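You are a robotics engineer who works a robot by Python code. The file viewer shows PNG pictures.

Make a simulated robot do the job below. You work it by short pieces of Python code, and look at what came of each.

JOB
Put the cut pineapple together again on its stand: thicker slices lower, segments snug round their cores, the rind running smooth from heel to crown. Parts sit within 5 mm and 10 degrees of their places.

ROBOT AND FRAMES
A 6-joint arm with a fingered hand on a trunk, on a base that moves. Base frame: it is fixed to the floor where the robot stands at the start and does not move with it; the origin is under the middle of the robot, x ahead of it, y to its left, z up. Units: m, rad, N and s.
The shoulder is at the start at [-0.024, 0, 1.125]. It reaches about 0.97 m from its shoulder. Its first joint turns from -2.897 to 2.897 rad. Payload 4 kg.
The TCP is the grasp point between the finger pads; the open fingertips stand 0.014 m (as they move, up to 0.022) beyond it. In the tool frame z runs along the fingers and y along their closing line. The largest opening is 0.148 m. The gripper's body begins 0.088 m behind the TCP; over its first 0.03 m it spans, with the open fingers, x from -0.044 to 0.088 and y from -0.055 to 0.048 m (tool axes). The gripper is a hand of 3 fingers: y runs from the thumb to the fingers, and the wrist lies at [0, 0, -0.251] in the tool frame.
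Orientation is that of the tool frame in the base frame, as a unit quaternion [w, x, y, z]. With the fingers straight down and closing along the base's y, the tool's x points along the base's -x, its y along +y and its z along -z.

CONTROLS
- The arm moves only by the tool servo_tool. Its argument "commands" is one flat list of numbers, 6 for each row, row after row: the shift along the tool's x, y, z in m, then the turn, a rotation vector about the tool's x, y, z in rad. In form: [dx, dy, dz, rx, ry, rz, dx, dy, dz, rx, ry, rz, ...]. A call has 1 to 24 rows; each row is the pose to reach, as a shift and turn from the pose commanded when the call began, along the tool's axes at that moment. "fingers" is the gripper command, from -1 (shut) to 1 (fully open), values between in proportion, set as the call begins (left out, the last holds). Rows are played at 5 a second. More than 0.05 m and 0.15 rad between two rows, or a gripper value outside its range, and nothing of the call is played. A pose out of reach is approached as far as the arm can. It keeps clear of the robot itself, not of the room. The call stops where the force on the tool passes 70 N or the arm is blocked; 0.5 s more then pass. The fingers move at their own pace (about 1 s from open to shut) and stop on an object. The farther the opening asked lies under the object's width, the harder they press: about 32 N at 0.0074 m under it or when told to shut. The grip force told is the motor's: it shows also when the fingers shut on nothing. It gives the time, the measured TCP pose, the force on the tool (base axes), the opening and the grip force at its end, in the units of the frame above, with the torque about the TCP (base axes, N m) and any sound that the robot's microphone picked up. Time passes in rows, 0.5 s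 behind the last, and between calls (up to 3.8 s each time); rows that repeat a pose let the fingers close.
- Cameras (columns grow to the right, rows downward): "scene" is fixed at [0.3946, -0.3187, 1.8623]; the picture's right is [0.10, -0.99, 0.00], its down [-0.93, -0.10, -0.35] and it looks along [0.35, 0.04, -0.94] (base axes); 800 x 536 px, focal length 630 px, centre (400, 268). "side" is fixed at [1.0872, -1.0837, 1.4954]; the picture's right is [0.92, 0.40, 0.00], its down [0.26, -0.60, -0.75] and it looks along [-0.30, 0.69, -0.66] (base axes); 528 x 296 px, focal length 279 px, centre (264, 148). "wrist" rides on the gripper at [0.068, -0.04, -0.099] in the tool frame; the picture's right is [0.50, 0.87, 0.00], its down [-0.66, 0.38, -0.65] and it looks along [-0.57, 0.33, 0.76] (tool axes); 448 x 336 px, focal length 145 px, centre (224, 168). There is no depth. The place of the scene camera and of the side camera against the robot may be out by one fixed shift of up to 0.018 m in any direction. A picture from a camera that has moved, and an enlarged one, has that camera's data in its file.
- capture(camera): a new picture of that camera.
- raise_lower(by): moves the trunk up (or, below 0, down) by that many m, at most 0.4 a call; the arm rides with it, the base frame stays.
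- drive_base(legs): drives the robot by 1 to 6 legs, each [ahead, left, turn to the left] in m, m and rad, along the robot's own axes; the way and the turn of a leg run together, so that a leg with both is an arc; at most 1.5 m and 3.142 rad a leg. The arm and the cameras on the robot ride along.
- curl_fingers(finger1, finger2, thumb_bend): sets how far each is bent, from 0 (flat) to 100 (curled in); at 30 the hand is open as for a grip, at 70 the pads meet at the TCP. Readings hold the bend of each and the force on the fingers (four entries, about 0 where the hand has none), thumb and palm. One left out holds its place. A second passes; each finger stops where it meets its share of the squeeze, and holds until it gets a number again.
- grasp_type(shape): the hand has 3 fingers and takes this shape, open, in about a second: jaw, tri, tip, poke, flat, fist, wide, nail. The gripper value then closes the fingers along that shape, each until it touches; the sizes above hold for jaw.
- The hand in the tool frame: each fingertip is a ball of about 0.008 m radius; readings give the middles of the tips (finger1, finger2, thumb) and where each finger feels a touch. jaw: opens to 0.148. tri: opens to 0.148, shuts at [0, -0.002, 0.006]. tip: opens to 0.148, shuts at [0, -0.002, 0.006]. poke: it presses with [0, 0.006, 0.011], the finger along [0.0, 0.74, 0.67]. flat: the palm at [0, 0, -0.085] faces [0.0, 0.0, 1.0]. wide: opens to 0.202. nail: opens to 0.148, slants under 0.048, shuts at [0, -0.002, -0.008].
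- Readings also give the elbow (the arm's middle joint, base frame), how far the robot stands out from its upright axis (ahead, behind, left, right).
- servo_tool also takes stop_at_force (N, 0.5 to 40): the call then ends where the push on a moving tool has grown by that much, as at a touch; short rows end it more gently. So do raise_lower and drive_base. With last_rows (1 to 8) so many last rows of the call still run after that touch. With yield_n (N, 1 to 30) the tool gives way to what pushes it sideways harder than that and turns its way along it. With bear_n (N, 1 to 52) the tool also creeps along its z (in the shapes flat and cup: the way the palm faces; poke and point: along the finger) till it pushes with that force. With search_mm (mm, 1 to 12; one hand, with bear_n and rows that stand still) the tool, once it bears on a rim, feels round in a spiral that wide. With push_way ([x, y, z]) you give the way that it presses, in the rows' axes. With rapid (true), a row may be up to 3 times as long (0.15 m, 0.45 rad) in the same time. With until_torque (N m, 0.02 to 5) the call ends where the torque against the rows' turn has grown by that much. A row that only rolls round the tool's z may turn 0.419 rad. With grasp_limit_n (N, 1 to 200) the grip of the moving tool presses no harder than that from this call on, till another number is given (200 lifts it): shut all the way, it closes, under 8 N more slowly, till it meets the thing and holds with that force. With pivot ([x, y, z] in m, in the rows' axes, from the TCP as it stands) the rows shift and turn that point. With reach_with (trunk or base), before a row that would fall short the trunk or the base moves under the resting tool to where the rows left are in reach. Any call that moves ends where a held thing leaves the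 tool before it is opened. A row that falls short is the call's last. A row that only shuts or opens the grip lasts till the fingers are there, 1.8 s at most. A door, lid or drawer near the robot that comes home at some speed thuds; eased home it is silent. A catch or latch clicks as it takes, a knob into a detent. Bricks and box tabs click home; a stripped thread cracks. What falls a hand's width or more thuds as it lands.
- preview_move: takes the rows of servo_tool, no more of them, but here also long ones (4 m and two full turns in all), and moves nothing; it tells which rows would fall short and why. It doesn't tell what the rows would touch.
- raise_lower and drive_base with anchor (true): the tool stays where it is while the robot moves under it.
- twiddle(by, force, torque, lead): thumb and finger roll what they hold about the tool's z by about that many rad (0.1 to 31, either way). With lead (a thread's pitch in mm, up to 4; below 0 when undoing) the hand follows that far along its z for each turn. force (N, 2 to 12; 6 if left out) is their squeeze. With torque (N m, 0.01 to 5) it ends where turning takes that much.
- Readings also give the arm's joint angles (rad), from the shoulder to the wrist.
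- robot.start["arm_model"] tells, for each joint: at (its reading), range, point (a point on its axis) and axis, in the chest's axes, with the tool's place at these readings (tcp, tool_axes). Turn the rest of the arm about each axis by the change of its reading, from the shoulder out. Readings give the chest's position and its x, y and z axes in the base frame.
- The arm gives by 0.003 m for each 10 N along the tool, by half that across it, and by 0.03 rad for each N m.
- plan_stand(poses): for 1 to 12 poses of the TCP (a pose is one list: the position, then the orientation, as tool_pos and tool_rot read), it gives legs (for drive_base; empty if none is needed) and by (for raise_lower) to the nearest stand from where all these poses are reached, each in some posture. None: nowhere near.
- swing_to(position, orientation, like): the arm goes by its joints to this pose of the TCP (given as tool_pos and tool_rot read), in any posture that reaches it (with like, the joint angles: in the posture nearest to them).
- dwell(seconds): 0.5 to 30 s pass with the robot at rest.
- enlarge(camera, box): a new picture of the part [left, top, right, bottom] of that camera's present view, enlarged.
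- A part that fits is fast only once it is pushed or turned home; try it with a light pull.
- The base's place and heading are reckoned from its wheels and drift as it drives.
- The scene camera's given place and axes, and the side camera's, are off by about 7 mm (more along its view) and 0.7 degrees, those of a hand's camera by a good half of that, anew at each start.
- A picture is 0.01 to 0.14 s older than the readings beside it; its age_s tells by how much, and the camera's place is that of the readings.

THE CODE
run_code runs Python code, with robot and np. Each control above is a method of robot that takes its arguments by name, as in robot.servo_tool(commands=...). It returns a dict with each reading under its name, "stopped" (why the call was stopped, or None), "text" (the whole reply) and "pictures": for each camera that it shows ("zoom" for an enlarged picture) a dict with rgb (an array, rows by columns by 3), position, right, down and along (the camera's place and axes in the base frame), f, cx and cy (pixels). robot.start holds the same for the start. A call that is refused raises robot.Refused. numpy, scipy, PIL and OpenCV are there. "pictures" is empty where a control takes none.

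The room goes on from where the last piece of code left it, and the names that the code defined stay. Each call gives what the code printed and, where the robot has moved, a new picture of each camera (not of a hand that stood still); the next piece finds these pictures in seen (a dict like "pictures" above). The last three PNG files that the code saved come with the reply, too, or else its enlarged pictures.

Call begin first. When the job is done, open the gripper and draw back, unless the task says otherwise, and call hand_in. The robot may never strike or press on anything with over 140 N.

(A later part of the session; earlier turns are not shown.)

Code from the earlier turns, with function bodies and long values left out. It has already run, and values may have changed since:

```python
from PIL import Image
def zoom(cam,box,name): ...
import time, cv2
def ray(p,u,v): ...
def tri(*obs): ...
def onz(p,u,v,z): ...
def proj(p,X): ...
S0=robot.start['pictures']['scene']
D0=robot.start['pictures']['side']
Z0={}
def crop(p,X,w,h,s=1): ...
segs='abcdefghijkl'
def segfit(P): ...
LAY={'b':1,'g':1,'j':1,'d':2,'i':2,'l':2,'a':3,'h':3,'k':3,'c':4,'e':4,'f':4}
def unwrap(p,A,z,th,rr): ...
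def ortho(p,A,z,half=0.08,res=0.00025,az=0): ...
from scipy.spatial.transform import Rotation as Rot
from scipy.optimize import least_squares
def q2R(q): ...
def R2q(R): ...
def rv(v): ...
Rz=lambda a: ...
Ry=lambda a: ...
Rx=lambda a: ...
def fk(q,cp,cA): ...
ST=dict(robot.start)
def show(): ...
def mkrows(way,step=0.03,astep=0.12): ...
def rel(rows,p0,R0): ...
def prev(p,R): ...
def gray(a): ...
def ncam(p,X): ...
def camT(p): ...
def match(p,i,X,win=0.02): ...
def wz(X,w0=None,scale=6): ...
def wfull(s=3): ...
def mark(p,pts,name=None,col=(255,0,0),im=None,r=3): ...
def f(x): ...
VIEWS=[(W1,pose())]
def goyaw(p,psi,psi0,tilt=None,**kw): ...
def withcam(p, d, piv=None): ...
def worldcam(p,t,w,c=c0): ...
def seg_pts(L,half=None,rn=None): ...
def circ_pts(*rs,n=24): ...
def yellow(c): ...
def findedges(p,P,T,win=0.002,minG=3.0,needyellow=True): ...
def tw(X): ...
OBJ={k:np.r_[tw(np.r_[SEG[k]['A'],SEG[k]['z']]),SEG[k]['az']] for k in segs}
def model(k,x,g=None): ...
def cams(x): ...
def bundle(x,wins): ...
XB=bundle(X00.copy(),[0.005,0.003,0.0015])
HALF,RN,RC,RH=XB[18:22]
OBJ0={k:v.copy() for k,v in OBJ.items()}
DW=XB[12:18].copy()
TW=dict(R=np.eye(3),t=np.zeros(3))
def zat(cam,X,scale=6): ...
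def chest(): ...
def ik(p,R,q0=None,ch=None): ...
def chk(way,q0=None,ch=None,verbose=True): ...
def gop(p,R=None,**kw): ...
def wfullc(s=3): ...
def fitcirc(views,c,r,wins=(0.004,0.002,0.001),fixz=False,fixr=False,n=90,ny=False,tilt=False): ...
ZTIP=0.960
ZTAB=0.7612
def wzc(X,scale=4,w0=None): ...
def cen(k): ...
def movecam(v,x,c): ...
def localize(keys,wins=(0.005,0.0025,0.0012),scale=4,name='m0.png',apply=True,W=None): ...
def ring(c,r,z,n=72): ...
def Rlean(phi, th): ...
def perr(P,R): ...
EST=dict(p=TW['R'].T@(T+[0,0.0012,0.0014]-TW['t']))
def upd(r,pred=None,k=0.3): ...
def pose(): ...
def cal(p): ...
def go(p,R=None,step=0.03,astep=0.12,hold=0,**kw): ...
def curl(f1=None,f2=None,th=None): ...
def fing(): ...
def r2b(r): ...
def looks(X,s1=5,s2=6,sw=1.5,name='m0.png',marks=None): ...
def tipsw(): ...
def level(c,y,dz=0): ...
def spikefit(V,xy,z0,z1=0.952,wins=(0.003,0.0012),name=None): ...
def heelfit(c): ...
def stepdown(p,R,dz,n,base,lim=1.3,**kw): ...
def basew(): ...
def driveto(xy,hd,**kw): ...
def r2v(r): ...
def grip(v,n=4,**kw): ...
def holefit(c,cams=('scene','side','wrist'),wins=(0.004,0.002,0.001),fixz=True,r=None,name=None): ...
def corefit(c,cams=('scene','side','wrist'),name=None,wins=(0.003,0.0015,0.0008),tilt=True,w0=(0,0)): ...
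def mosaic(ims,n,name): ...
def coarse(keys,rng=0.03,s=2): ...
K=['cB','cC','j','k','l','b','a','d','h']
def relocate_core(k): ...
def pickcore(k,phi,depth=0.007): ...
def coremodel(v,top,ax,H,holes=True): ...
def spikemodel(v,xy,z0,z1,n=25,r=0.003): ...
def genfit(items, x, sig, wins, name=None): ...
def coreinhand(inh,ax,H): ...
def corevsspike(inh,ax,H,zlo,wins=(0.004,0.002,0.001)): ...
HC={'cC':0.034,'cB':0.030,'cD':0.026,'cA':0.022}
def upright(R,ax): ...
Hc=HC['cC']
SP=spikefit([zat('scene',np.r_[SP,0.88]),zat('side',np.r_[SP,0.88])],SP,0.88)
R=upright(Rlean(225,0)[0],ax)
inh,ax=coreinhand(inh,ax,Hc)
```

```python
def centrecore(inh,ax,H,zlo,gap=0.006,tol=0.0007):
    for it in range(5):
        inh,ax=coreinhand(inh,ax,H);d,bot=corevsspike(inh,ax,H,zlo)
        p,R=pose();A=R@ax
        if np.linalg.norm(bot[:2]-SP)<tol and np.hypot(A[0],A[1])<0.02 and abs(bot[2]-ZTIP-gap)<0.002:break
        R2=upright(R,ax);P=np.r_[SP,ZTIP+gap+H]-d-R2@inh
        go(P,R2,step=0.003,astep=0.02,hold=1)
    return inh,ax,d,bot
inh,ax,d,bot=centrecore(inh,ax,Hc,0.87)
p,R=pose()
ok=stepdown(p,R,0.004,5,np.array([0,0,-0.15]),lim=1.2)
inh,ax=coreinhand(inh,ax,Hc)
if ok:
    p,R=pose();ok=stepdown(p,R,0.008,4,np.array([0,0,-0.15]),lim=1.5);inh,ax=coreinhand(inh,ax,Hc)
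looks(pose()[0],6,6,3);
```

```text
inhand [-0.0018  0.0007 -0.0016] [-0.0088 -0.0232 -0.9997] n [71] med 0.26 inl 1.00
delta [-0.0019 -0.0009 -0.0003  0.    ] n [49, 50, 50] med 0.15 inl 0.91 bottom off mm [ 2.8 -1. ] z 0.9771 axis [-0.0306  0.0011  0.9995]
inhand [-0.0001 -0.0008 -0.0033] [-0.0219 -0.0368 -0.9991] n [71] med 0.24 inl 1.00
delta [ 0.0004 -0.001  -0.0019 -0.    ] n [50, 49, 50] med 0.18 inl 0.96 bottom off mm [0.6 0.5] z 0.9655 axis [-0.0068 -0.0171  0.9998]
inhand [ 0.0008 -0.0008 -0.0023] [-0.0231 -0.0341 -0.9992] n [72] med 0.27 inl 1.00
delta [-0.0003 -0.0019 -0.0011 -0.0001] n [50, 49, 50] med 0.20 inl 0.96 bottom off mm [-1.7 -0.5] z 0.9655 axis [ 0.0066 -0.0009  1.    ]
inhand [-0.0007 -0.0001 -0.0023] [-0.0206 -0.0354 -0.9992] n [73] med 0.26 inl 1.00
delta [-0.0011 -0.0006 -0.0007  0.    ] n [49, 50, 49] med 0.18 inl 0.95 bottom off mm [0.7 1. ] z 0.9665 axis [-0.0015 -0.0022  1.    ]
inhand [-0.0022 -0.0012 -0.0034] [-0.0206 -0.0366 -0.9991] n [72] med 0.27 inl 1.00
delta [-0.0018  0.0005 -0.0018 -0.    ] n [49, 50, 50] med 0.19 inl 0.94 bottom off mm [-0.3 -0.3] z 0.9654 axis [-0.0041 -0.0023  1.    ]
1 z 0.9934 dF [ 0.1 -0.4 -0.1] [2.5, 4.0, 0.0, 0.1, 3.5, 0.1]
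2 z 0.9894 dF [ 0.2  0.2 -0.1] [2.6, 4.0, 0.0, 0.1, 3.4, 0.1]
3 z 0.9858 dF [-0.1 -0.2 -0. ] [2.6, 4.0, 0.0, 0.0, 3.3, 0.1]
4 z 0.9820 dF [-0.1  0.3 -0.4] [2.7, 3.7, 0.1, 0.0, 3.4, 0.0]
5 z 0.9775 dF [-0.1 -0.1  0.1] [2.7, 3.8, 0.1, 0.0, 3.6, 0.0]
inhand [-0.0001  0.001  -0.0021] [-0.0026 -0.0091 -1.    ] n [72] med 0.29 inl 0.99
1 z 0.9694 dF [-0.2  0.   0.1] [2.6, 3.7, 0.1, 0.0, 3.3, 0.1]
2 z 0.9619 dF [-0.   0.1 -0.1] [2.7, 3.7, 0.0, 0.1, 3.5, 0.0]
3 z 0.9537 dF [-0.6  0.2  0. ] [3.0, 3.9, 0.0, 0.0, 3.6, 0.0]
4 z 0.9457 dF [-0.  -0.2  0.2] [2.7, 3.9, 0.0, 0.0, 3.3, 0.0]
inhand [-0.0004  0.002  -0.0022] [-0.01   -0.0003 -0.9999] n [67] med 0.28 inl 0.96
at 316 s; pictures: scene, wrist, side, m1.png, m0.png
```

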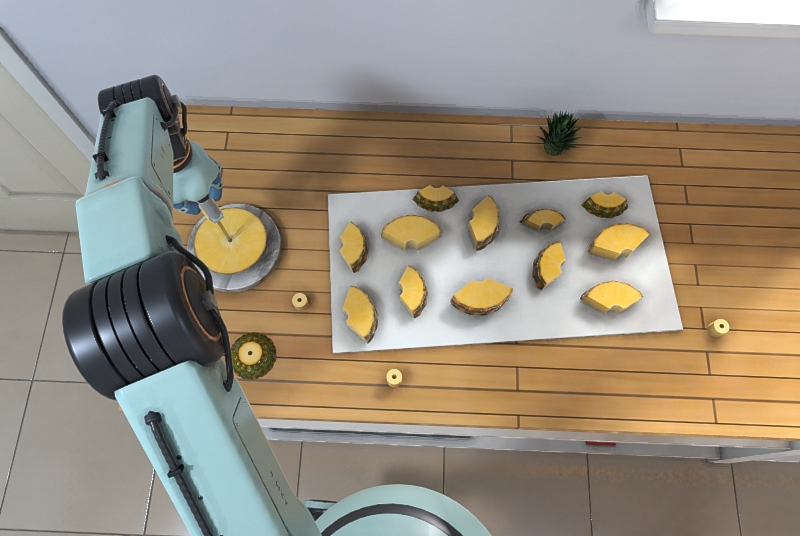

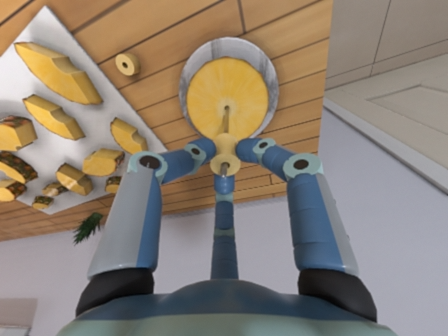

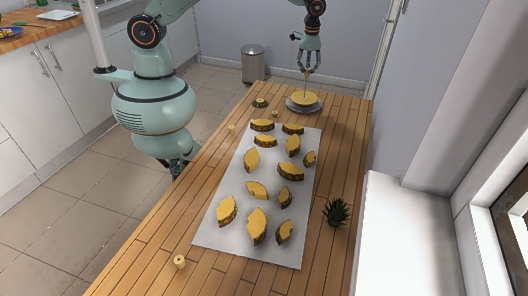

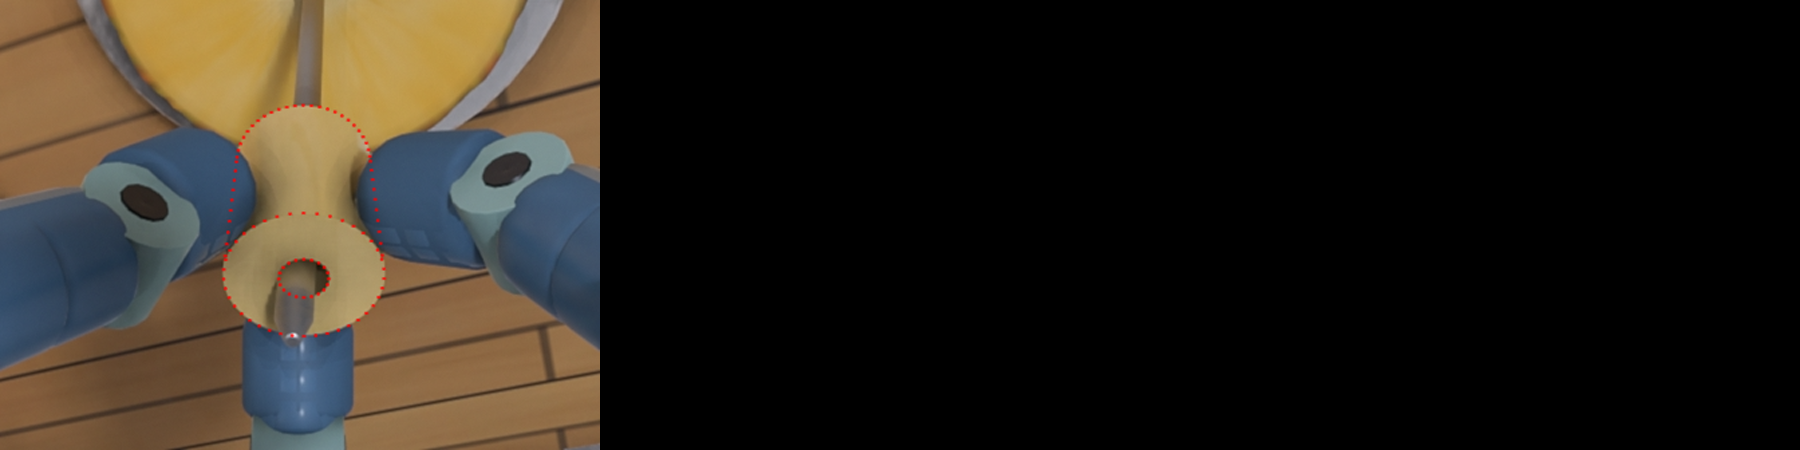

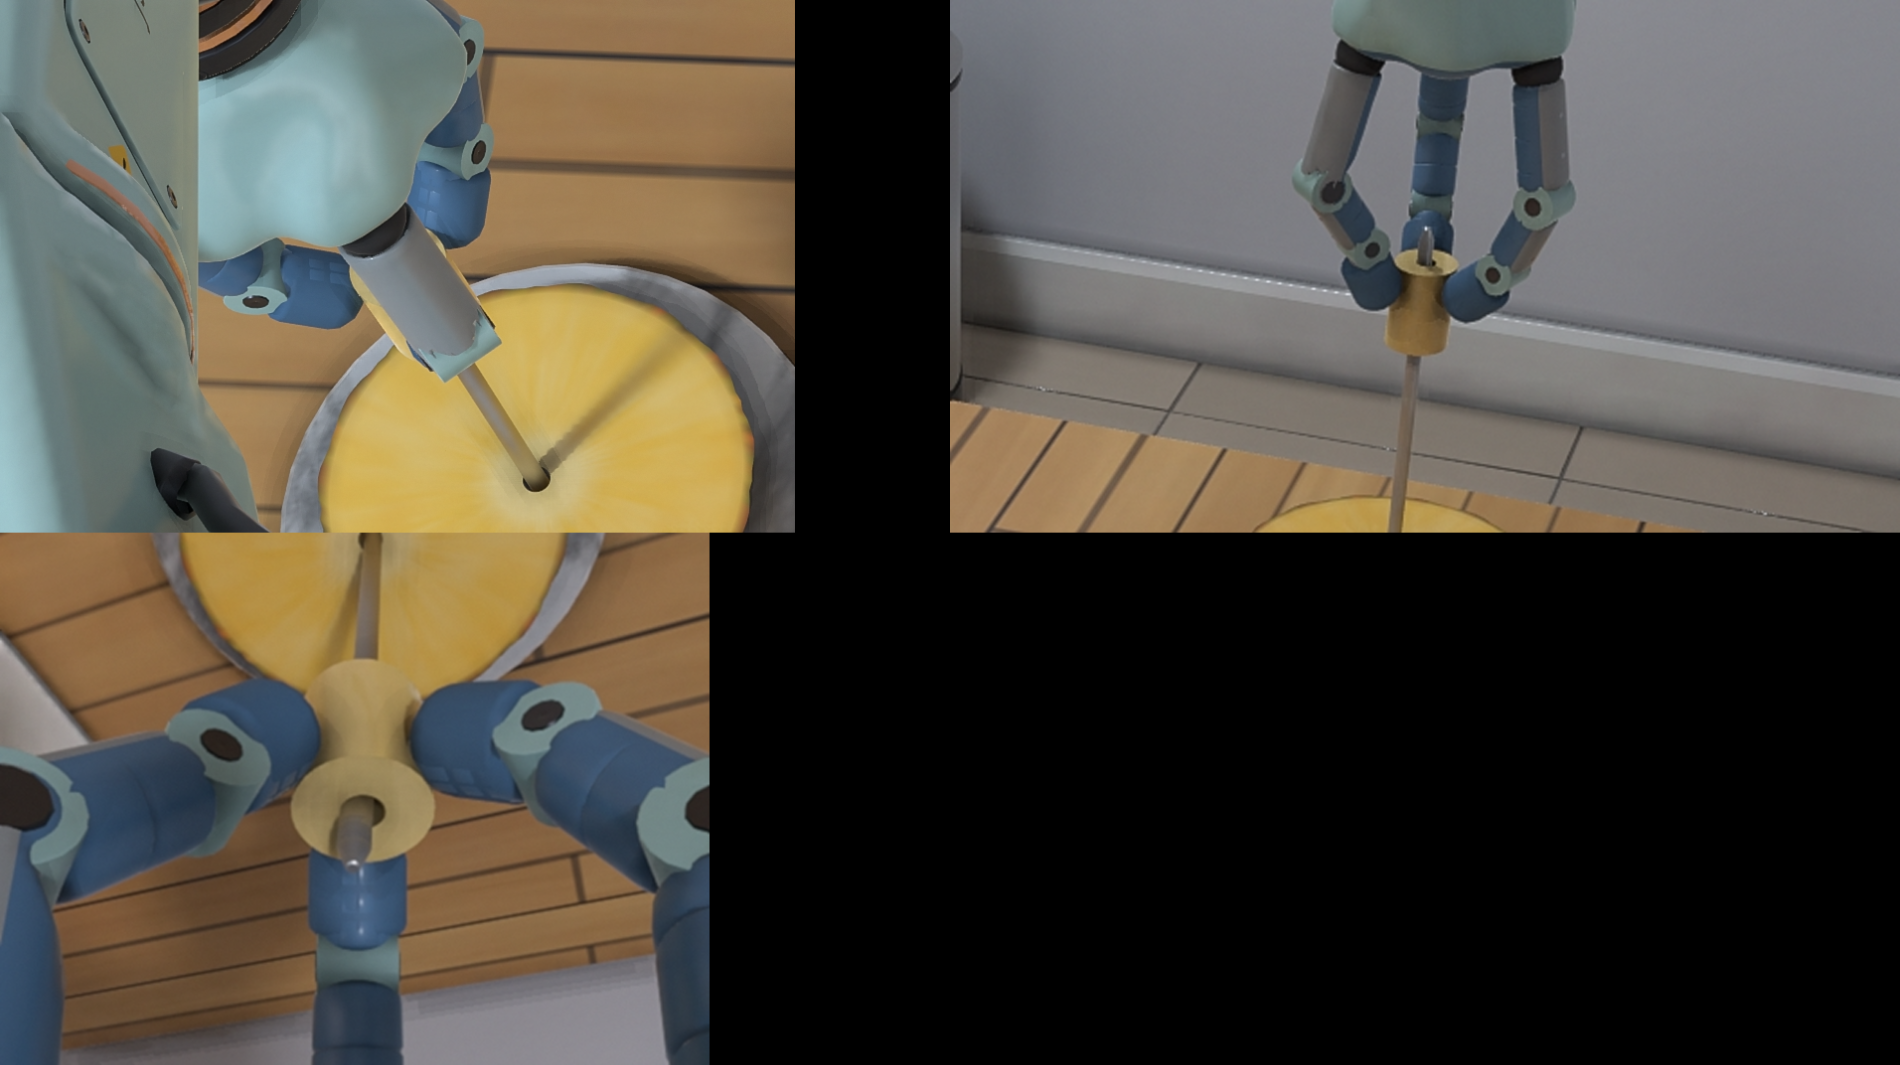

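```python
HE=[]
def sampleHE():
    w=robot.capture(camera='wrist')['pictures']['wrist'];R=q2R(ST['tool_rot']);o,Rc=camT(w)
    HE.append(np.r_[R.T@(o-EST['p']),R.T@(o-np.array(ST['tool_pos'])),Rot.from_matrix(R.T@Rc).as_rotvec()])
p,R=pose();n=11
for i in range(1,n+1):
    go(np.r_[p[:2],p[2]+(0.8805-p[2])*i/n],R,step=0.003,hold=2,stop_at_force=4);sampleHE()
    if ST['stopped']:break
fing();print(pose()[0])
r=grip(r2v(0.027),5)
p,R=pose()
for i in range(1,9):go(p+[0,0,0.015*i],R,step=0.008);sampleHE()
print(np.mean(HE,0),np.std(HE,0))
looks(np.r_[SP,0.85],6,6,3);
```

```text
r [18.2 18.5 18.4] z [4.8 6.1 5.8] bend [65.0, 64.0, 64.0] ff [3.2, 4.3, 0.0, 0.1, 3.4, 0.1] gf 3.7 F [-0.3, 0.1, 0.2] T [-0.01, -0.01, -0.01] {'touch': [[0.0103, 0.0071, 0.005], [-0.0112, 0.007, 0.006], [-0.0011, -0.0116, 0.006]]}
[0.7964 0.0299 0.8804]
  r [27.  26.8 26.9] z [6.  6.2 5.8] bend [60.0, 60.0, 60.0] ff [0.1, 0.0, 0.1, 0.1, 0.0, 0.1] gf 0.0 F [0.9, 0.1, -0.1] T [-0.02, 0.03, 0.01] {}
[ 0.0686 -0.0397 -0.0991  0.0687 -0.0397 -0.0991 -0.6462 -0.3726  1.0016] [0.0007 0.0008 0.0005 0.0009 0.0007 0.0007 0.0014 0.001  0.0012]
at 336 s; pictures: scene, wrist, side, m0.png
```

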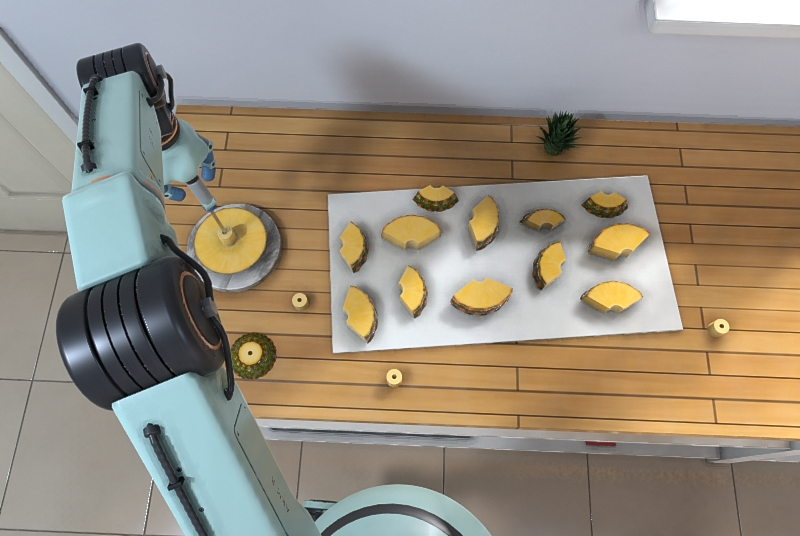

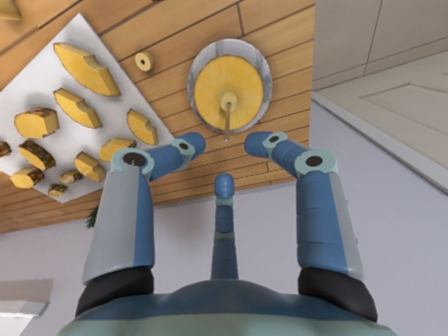

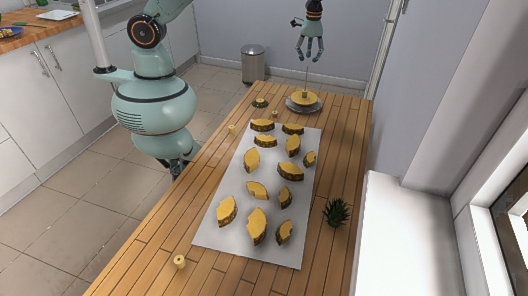

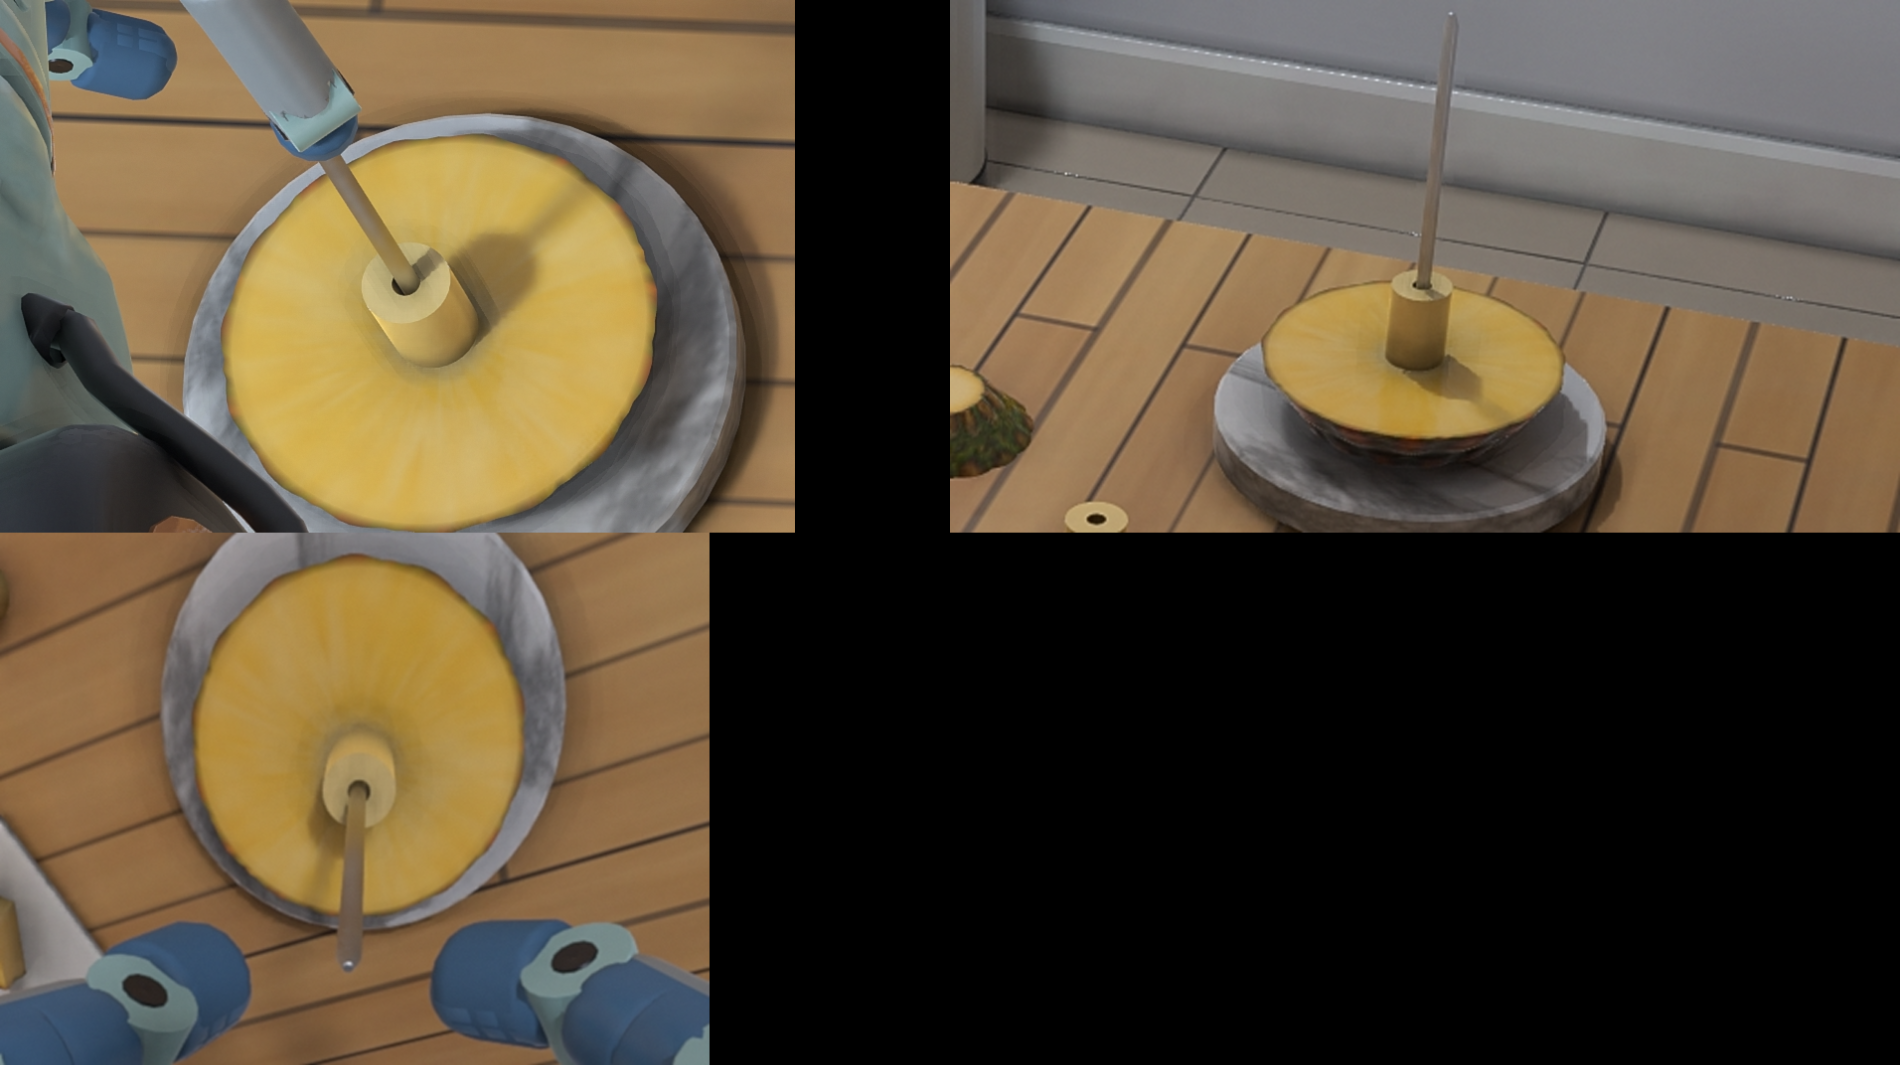

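```python
HEm=np.mean(HE,0);CAMP=HEm[3:6];CAMR=rv(HEm[6:])
def cal(p):
    if 'cal' in p:return p
    o=np.array(p['position'])
    if np.linalg.norm(o-S0['position'])<1e-3:q=worldcam(p,XB[0:3],XB[3:6])
    elif np.linalg.norm(o-D0['position'])<1e-3:q=worldcam(p,XB[6:9],XB[9:12])
    else:
        P,R=pose();q=dict(p);q['position']=P+R@CAMP;q['right'],q['down'],q['along']=(R@CAMR).T;q=withcam(q,DW)
    q['cal']=1;return q
HL={0:0.026,1:0.034,2:0.030,3:0.026,4:0.022,5:0.020}
RB={0:0.045,1:0.065,2:0.0625,3:0.0575,4:0.0525,5:0.041};RT={0:0.065,1:0.0625,2:0.0575,3:0.0525,4:0.041,5:0.020}
def rind(v,x,L,th):
    t=np.arange(0,HL[L],0.0002)/HL[L];T,Tt=np.meshgrid(np.radians(th),t);r=RT[L]+(RB[L]-RT[L])*Tt
    X=np.stack([x[0]+r*np.cos(T),x[1]+r*np.sin(T),x[2]-Tt*HL[L]],-1);uv=proj(v,X).astype(np.float32)
    return np.clip(cv2.remap(v['rgb'],uv[...,0]-.5,uv[...,1]-.5,cv2.INTER_CUBIC).astype(float)*1.6,0,255).astype(np.uint8)
th=np.arange(-60,60,0.2)
col=[rind(cal(Z0['c']['scene']),OBJ0['c'],4,th+OBJ0['c'][3]),rind(cal(Z0['k']['side']),OBJ0['k'],3,th+OBJ0['k'][3]),rind(cal(Z0['l']['side']),OBJ0['l'],2,th+OBJ0['l'][3]),rind(withcam(VIEWS[0][0],DW),OBJ0['j'],1,th+OBJ0['j'][3])]
vs=zat('side',np.r_[SP,0.80]);vc=zat('scene',np.r_[SP,0.807])
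hc=OBJ['heel']
Hh=unwrap(vc,hc,hc[2],np.arange(0,360,0.2),np.arange(0.07,0.055,-0.00015))
Image.fromarray(np.vstack(col)).resize((1200,1120),Image.LANCZOS).save('m1.png')
Image.fromarray(np.vstack([Hh,np.hstack([rind(vs,hc,0,np.arange(-135,-15,0.2))]*3)])).save('m2.png')
```

```text
at 336 s; pictures: m1.png, m2.png
```

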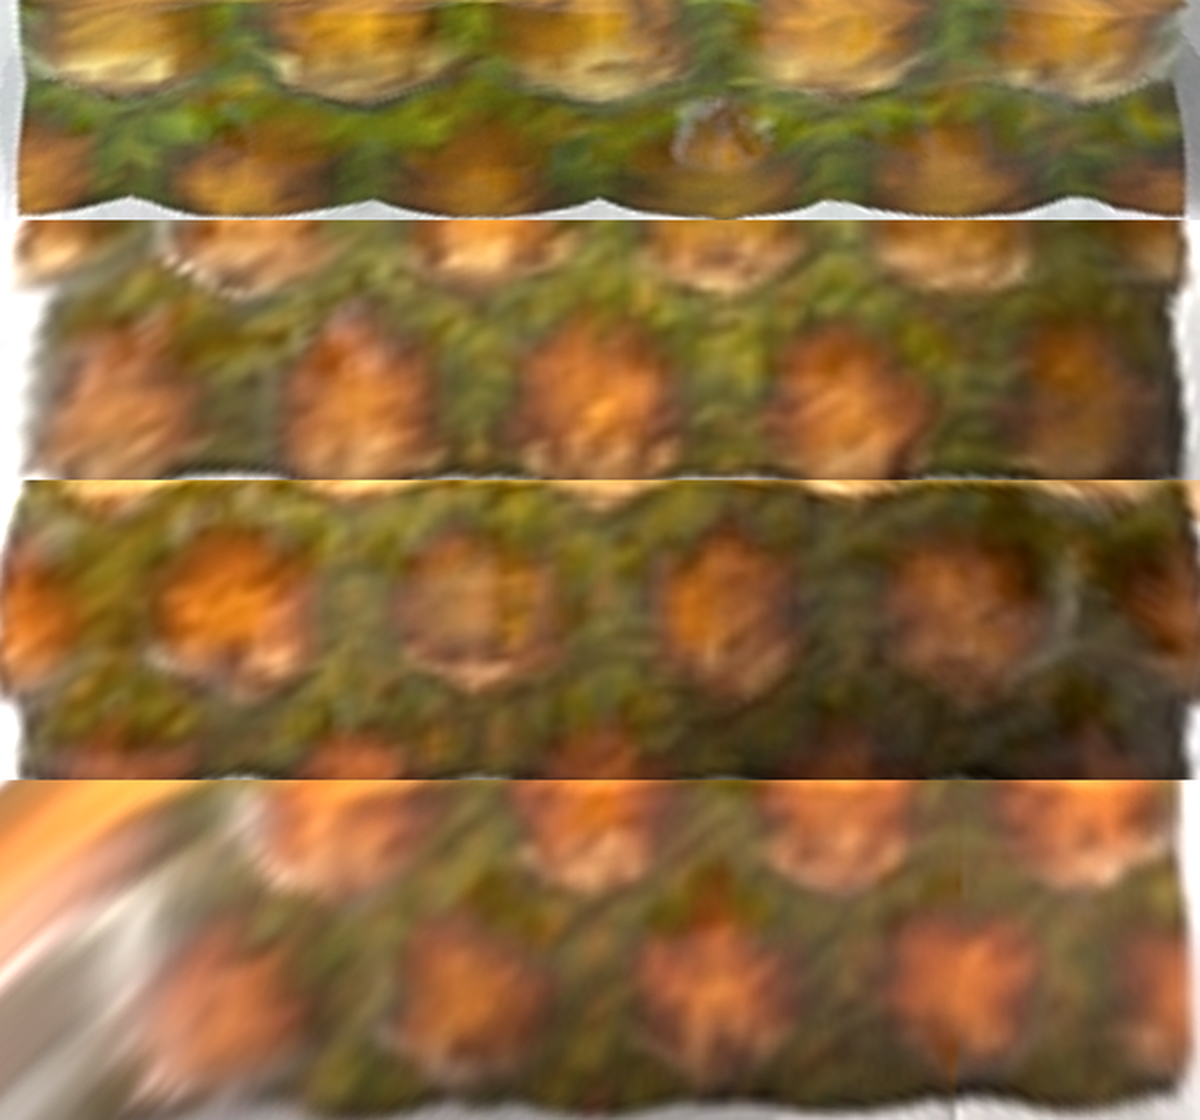

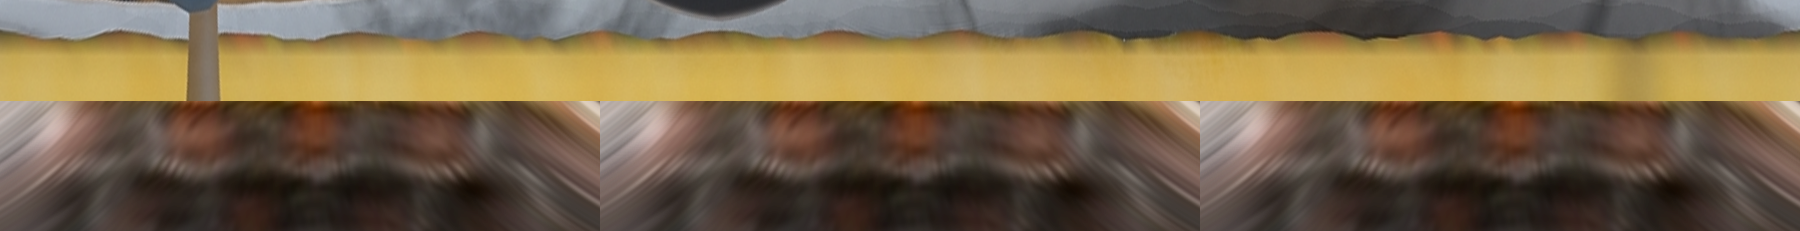

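```python
ZB=ZTAB+0.0062
def segpoly(x,L,R=None):
    a=np.radians(np.linspace(-HALF,HALF,20));R=R or RB[L]
    P=np.vstack([np.c_[R*np.cos(a),R*np.sin(a)],np.c_[RN*np.cos(a[::-1]),RN*np.sin(a[::-1])]])
    return P@Rz(x[3])[:2,:2].T+x[:2]
ONB=set(segs)|{'cA','cB','cD','top'}
def clearance(P,R,rs,skip):
    out=[]
    for ang,r_ in zip((30,150,270),rs):
        d=np.array([np.cos(np.radians(ang)),np.sin(np.radians(ang)),0]);best=(9,None)
        for t in np.linspace(0,0.035,8):
            X=P+R@(d*(r_+0.002+t*0.6)+[0,0,0.006-t])
            for k in ONB-{skip}:
                if X[2]-0.010>OBJ[k][2]:continue
                if k in LAY:e=-cv2.pointPolygonTest((segpoly(OBJ[k],LAY[k])*1000).astype(np.float32),tuple(X[:2]*1000),True)/1000
                else:e=np.linalg.norm(X[:2]-OBJ[k][:2])-(0.041 if k=='top' else 0.013)
                best=min(best,(round(e-0.011,4),k))
        out.append(best)
    return out
GP={1:dict(a=0.032,lean=4,dep=0.012,r=0.039),2:dict(a=0.030,lean=4,dep=0.0115,r=0.037),3:dict(a=0.0272,lean=0,dep=0.010,r=0.034)}
def gpose(x,L):
    g=GP[L];R,u=Rlean(x[3],g['lean']);return np.r_[x[:2],x[2]-g['dep']]+g['a']*u-0.006*R[:,2],R
for k in 'bgjdilahk':print(k,clearance(*gpose(OBJ[k],LAY[k]),[GP[LAY[k]]['r']+0.009]*3,k))
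def curphi():
    p,R=pose();ph=np.degrees(np.arctan2(-R[1,1],-R[0,1]));return unphi(ph,p)
def unphi(ph,p):
    sh=fk(ST['joint angles'],*chest())[2][1];pa=np.degrees(np.arctan2(p[1]-sh[1],p[0]-sh[0]))
    return (ph-pa+14)%360+pa-14
def travel(P,R,step=0.03,astep=0.12):
    p0,R0=pose();f0=curphi();f1=unphi(np.degrees(np.arctan2(-R[1,1],-R[0,1])),P)
    n=max(1,int(np.ceil(abs(f1-f0)/100)));P=np.array(P,float)
    A0=Rz(-f0)@R0;A1=Rz(-f1)@R;w=Rot.from_matrix(A0.T@A1).as_rotvec()
    way=[(p0+(P-p0)*i/n,Rz(f0+(f1-f0)*i/n)@A0@rv(w*i/n)) for i in range(1,n+1)]
    assert chk(way,verbose=False),'path'
    for p,Q in way:
        r=go(p,Q,step=step,astep=astep);assert not r['stopped']
    e=perr(P,R);assert np.abs(e[0]).max()<6 and np.abs(e[1]).max()<2,e
def segfitw(k,x0,V=None,wins=(0.004,0.002,0.001),name=None,sz=1e-5):
    L=LAY[k];c=x0[:3]+Rz(x0[3])@[0.02,0,0]
    V=V or [wzc(c,2.5)]
    x,info=genfit([(v,lambda x:model(k,x),True) for v in V],x0,[0.004,0.004,sz,4],wins,name)
    print(k,x,'moved',np.round((x-x0)*[1000,1000,1000,1],1),info);return x
def seg6(k,t,Q):
    P,T=seg_pts(LAY[k]);return P@Q.T+t,T@Q.T
def segedges(k,t,Q,v):
    L=LAY[k];P,T=seg_pts(L);P=[P];T=[T];o=Q.T@(v['position']-t)
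    for sg in(-1,1):
        d=np.array([np.cos(np.radians(HALF)),sg*np.sin(np.radians(HALF)),0]);n=np.array([-sg*d[1],sg*d[0],0])
        if o@n>0.01:
            P.append(np.linspace(0.017,RB[L]-0.006,12)[:,None]*d-[0,0,HL[L]]);T.append(np.tile(d,(12,1)))
            P.append(RN*d-np.linspace(0.15,0.85,6)[:,None]*[0,0,HL[L]]);T.append(np.tile([0,0,1.],(6,1)))
    a=np.radians(np.linspace(-52,52,30));P.append((RT[L]-0.0008)*np.c_[np.cos(a),np.sin(a),0*a]);T.append(np.c_[-np.sin(a),np.cos(a),0*a])
    return np.vstack(P)@Q.T+t,np.vstack(T)@Q.T
def seginhand(k,ih,side=False,name='m1.png',wins=(0.004,0.002,0.001)):
    p,R=pose();t0,Q0=p+R@ih[0],R@ih[1];c=t0+Q0@[0.025,0,-0.005]
    V=[wzc(c,2.2)]+([zat('side',c)] if side else [])
    cc=Q0@[0.035,0,-0.01]
    def T(x):
        Q=rv(x[3:]);return t0+x[:3]+cc-Q@cc,Q@Q0
    def mk(v):
        P0,T0_=segedges(k,t0,Q0,v);P0=(P0-t0)@Q0;T0_=T0_@Q0
        def fn(x):
            t,Q=T(x);return P0@Q.T+t,T0_@Q.T
        return fn
    x,info=genfit([(v,mk(v),True) for v in V],np.zeros(6),[0.003,0.003,0.001,0.03,0.03,0.06],wins,name)
    t,Q=T(x);print('inhand shift mm',np.round(x[:3]*1000,1),'rot deg',np.round(np.degrees(x[3:]),1),'normal',Q[:,2],info)
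    return R.T@(t-p),R.T@Q
def pickseg(k,lim=9):
    L=LAY[k];g=GP[L];x=OBJ[k].copy();P,R=gpose(x,L)
    if pose()[0][2]<0.87:go(np.r_[pose()[0][:2],0.88])
    travel(np.r_[P[:2],max(0.88,min(pose()[0][2],1.0))],R)
    grip(r2v(g['r']+0.009),2)
    gop(P+[0,0,0.035],R,step=0.02)
    x=segfitw(k,x,wins=(0.006,0.003,0.0015,0.001),name='m2.png');assert np.linalg.norm(x[:2]-OBJ[k][:2])<0.007
    P,R=gpose(x,L);go(P+[0,0,0.025],R,step=0.005);go(P,R,step=0.004,stop_at_force=3);assert not ST['stopped']
    x=segfitw(k,x);P2,R=gpose(x,L)
    if np.linalg.norm(P2-pose()[0])>0.0008:go(P2,R,step=0.002)
    grip(r2v(g['r']+0.004),4,grasp_limit_n=lim);grip(r2v(g['r']-0.008),7,grasp_limit_n=lim)
    p,R=pose();ih=(R.T@(x[:3]-p),R.T@Rz(x[3]))
    go(p+[0,0,0.008],R,step=0.002,hold=4);fing();print(ST['mean force'])
    ONB.discard(k);return seginhand(k,ih)
go(np.r_[0.80,-0.10,1.02])
ih=pickseg('b')
```

```text
b [(0.044, 'k'), (0.0206, 'a'), (0.0065, 'c')]
g [(0.0672, 'i'), (0.025, 'i'), (-0.0081, 'f')]
j [(0.033, 'k'), (0.0438, 'h'), (0.1003, 'k')]
d [(0.029, 'b'), (0.0149, 'c'), (0.0148, 'e')]
i [(0.0947, 'g'), (0.0697, 'h'), (0.0046, 'g')]
l [(np.float64(0.0733), 'cB'), (0.0392, 'a'), (0.0088, 'k')]
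a [(0.0287, 'l'), (0.0685, 'b'), (0.0032, 'b')]
h [(0.0147, 'g'), (0.0285, 'i'), (0.0484, 'd')]
k [(0.0244, 'l'), (0.0303, 'b'), (0.0147, 'j')]
  r [48.5 47.2 48.6] z [5.8 6.  6.4] bend [48.0, 48.0, 49.0] ff [0.0, 0.1, 0.1, 0.1, 0.0, 0.1] gf 0.1 F [0.6, 0.0, 0.0] T [0.01, 0.01, 0.04] {}
b [ 0.8191 -0.2968  0.8012  7.4983] moved [-0.4  0.3 -0.  -0.1] n [30] med 0.11 inl 1.00
b [ 0.8194 -0.2966  0.8012  7.3325] moved [ 0.4  0.1  0.  -0.2] n [33] med 0.16 inl 1.00
  r [42.7 42.  43.1] z [5.6 5.9 6.1] bend [51.0, 51.0, 51.0] ff [0.0, 0.0, 0.1, 0.1, 0.0, 0.0] gf 0.1 F [-0.9, -0.4, -0.8] T [0.0, 0.01, -0.01] {}
  r [36.8 35.5 37.3] z [4.7 4.8 5.5] bend [55.0, 55.0, 54.0] ff [6.6, 6.1, 0.0, 0.0, 7.8, 0.0] gf 9.2 F [0.1, -0.7, 0.5] T [0.02, 0.02, -0.01] {'touch': [[0.029, 0.0143, 0.005], [-0.0284, 0.0135, 0.0048], [0.0006, -0.0319, 0.0061]]}
  r [36.8 35.5 37.3] z [4.7 4.8 5.9] bend [55.0, 55.0, 54.0] ff [6.5, 6.2, 0.0, 0.0, 8.7, 0.1] gf 8.5 F [-0.7, 0.0, -1.1] T [0.02, 0.0, -0.01] {'touch': [[0.0286, 0.0132, 0.0044], [-0.0292, 0.0127, 0.005], [0.0009, -0.0324, 0.0059]]}
[0.2, -0.04, -1.57]
inhand shift mm [-1.6  1.7 -2.6] rot deg [ 3.7  0.7 -2.6] normal [ 0.0101 -0.0648  0.9978] n [48] med 0.20 inl 0.90
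at 355 s; pictures: scene, wrist, side, m2.png, m1.png
```

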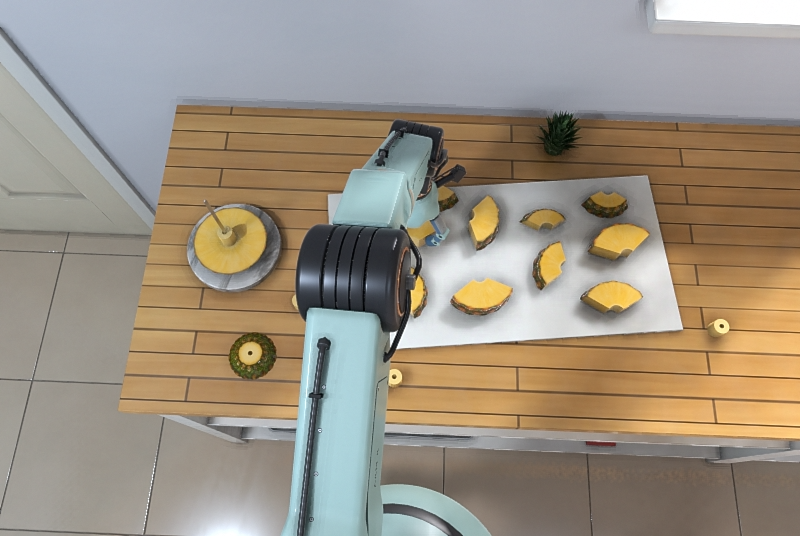

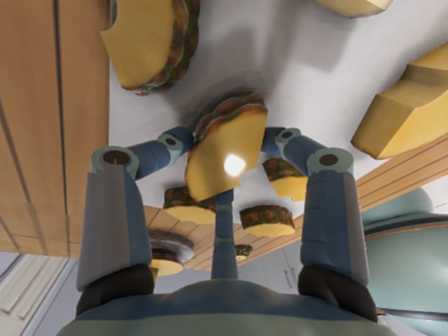

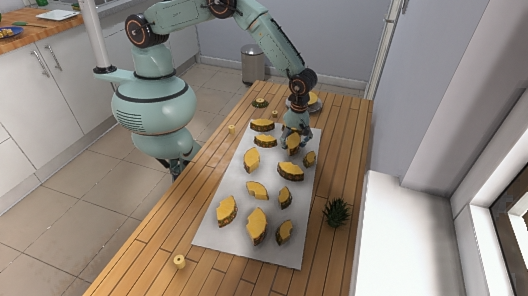

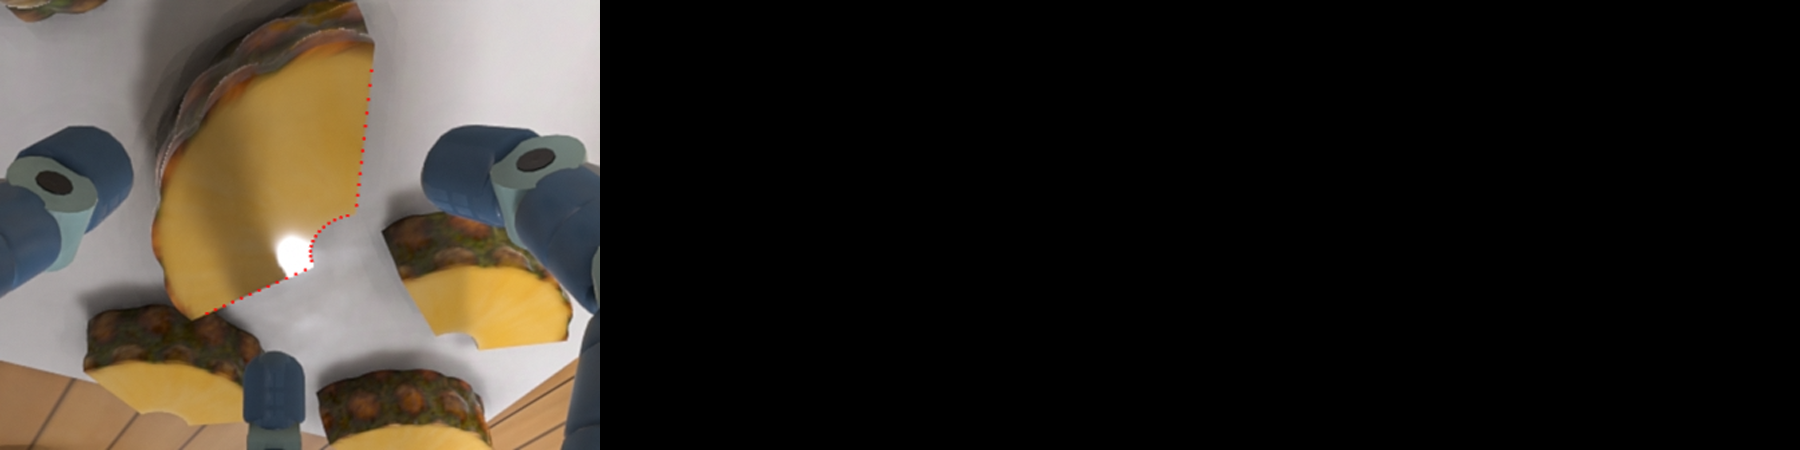

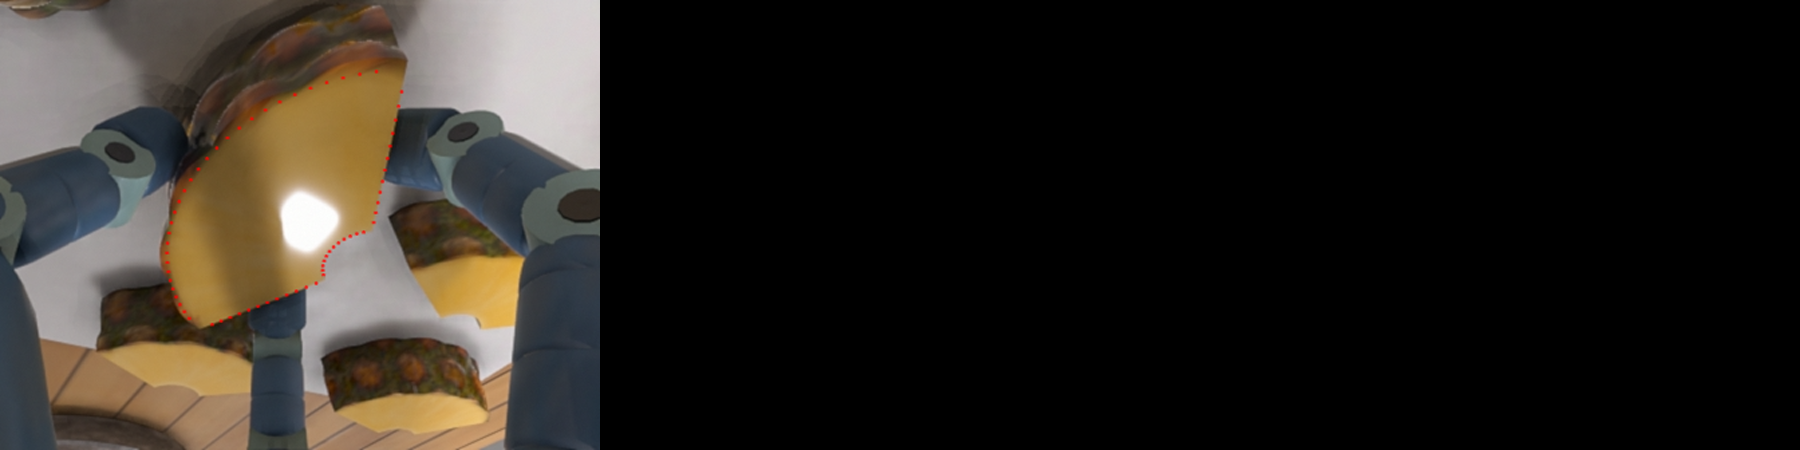

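```python
ZL={0:0.8070};ZL.update({1:0.8410,2:0.8710,3:0.8970,4:0.9190,5:0.9390})
def corefix(z,H,name=None):
    c=np.r_[SP,z];V=[zat('scene',c),zat('side',c)]
    x,info=genfit([(v,(lambda v:lambda x:coremodel(v,x,np.array([0,0,1.]),H,False))(v),True) for v in V],c,[0.002,0.002,0.001],(0.003,0.0015,0.001),name)
    print('core',x,'off',np.round((x[:2]-SP)*1000,1),info);return x
go(pose()[0]+[0,0,0.07],step=0.015)
SP=spikefit([zat('scene',np.r_[SP,0.88]),zat('side',np.r_[SP,0.88])],SP,0.88)
CORE=corefix(ZL[1],0.034)
def segtarget(ih,az,d,z):
    Q=Rz(az);t=np.r_[SP,z]+Q@[d,0,0];R=Q@ih[1].T;return t-R@ih[0],R
def jointfit(k,ih,L,others=(),cams=('side','scene'),wins=(0.004,0.002,0.001),name='m0.png'):
    p,R=pose();t0,Q0=p+R@ih[0],R@ih[1];c=t0+Q0@[0.018,0,-0.005];cc=Q0@[0.035,0,-0.01]
    vw=wzc(t0+Q0@[0.012,0,-0.005],1.9);V=[zat(cm,c) for cm in cams]
    def T(x):
        Q=rv(x[3:6]);return t0+x[:3]+cc-Q@cc,Q@Q0
    def mk(v,world):
        P0,T0_=segedges(k,t0,Q0,v);P0=(P0-t0)@Q0;T0_=T0_@Q0;dr=np.zeros_like(P0);dr[-30:]=P0[-30:]/np.linalg.norm(P0[-30:],axis=1)[:,None]
        def fn(x):
            t,Q=T(x);return (P0+dr*(x[9]-0.0005))@Q.T+t+(x[6:9] if world else 0),T0_@Q.T
        return fn
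    items=[(vw,mk(vw,False),True)]+[(v,mk(v,True),True) for v in V]
    def cm(x):
        P,T_=circ_pts(RC,n=40);return P+CORE-x[6:9],T_
    items.append((vw,cm,True));items.append((vw,lambda x:spikemodel(vw,SP-x[6:8],CORE[2]+0.008,min(0.95,CORE[2]+0.06),12),False))
    x,info=genfit(items,np.zeros(10),[0.003,0.003,0.0015,0.03,0.03,0.06,0.002,0.002,0.001,0.001],wins,name)
    t,Q=T(x);ih=(R.T@(t-p),R.T@Q);tw=t+x[6:9];az=np.degrees(np.arctan2(Q[1,0],Q[0,0]))%360;o=Rz(-az)@np.r_[tw[:2]-SP,0]
    print('shift',np.round(x[:3]*1000,1),np.round(np.degrees(x[3:6]),1),'delta',np.round(x[6:]*1000,1),info)
    print('  az %.1f out %.1f lat %.1f gap %.1f'%(az,o[0]*1000,o[1]*1000,((tw+Q@[0.035,0,0])[2]-ZL[L])*1000),'normal',Q[:,2],'hand z',R[:,2])
    return ih,x[6:9]
ih=(ih[0],ih[1]);x0=OBJ['b'];Pg,Rg=gpose(x0,1);ihn=(Rg.T@(x0[:3]-Pg),Rg.T@Rz(x0[3]))
ih=ihn
P,R=segtarget(ih,96,0.026,ZL[1]+0.012)
go(np.r_[pose()[0][:2],1.02],step=0.02);travel(np.r_[P[:2],1.02],R,step=0.02,astep=0.1)
go(P+[0,0,0.06],R,step=0.01,stop_at_force=3);fing()
go(P,R,step=0.005,stop_at_force=3);fing()
ih,dl=jointfit('b',ih,1)
```

```text
spike [0.7961 0.0287 0.003 ] [50, 18] med 0.42
core [0.7968 0.0298 0.8363] off [0.7 1.1] n [78, 2] med 0.18 inl 0.97
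  r [35.  36.4 39.4] z [5.8 4.9 6.2] bend [55.0, 55.0, 53.0] ff [6.4, 5.4, 0.1, 0.0, 9.8, 0.0] gf 9.1 F [0.2, -0.7, -2.3] T [0.0, -0.01, -0.01] {'touch': [[0.0286, 0.012, 0.0049], [-0.0296, 0.0113, 0.0047], [0.0013, -0.0328, 0.0063]]}
  r [35.  36.4 39.4] z [5.8 4.9 6.2] bend [55.0, 55.0, 53.0] ff [6.3, 5.3, 0.0, 0.0, 9.9, 0.0] gf 8.7 F [-0.8, 0.0, -1.0] T [-0.01, -0.01, 0.01] {'touch': [[0.0291, 0.0121, 0.0046], [-0.0294, 0.0116, 0.0061], [0.0013, -0.0328, 0.0055]]}
shift [-0.5  2.8  0.1] [-2.1 -0.1  0.1] delta [-1.5 -1.4 -0.4 -1. ] n [54, 75, 58, 21, 24] med 0.41 inl 0.84
  az 96.1 out 27.6 lat 1.9 gap 11.5 normal [-0.0006  0.0435  0.9991] hand z [ 0.0058 -0.0757 -0.9971]
at 371 s; pictures: scene, wrist, side, m0.png
```

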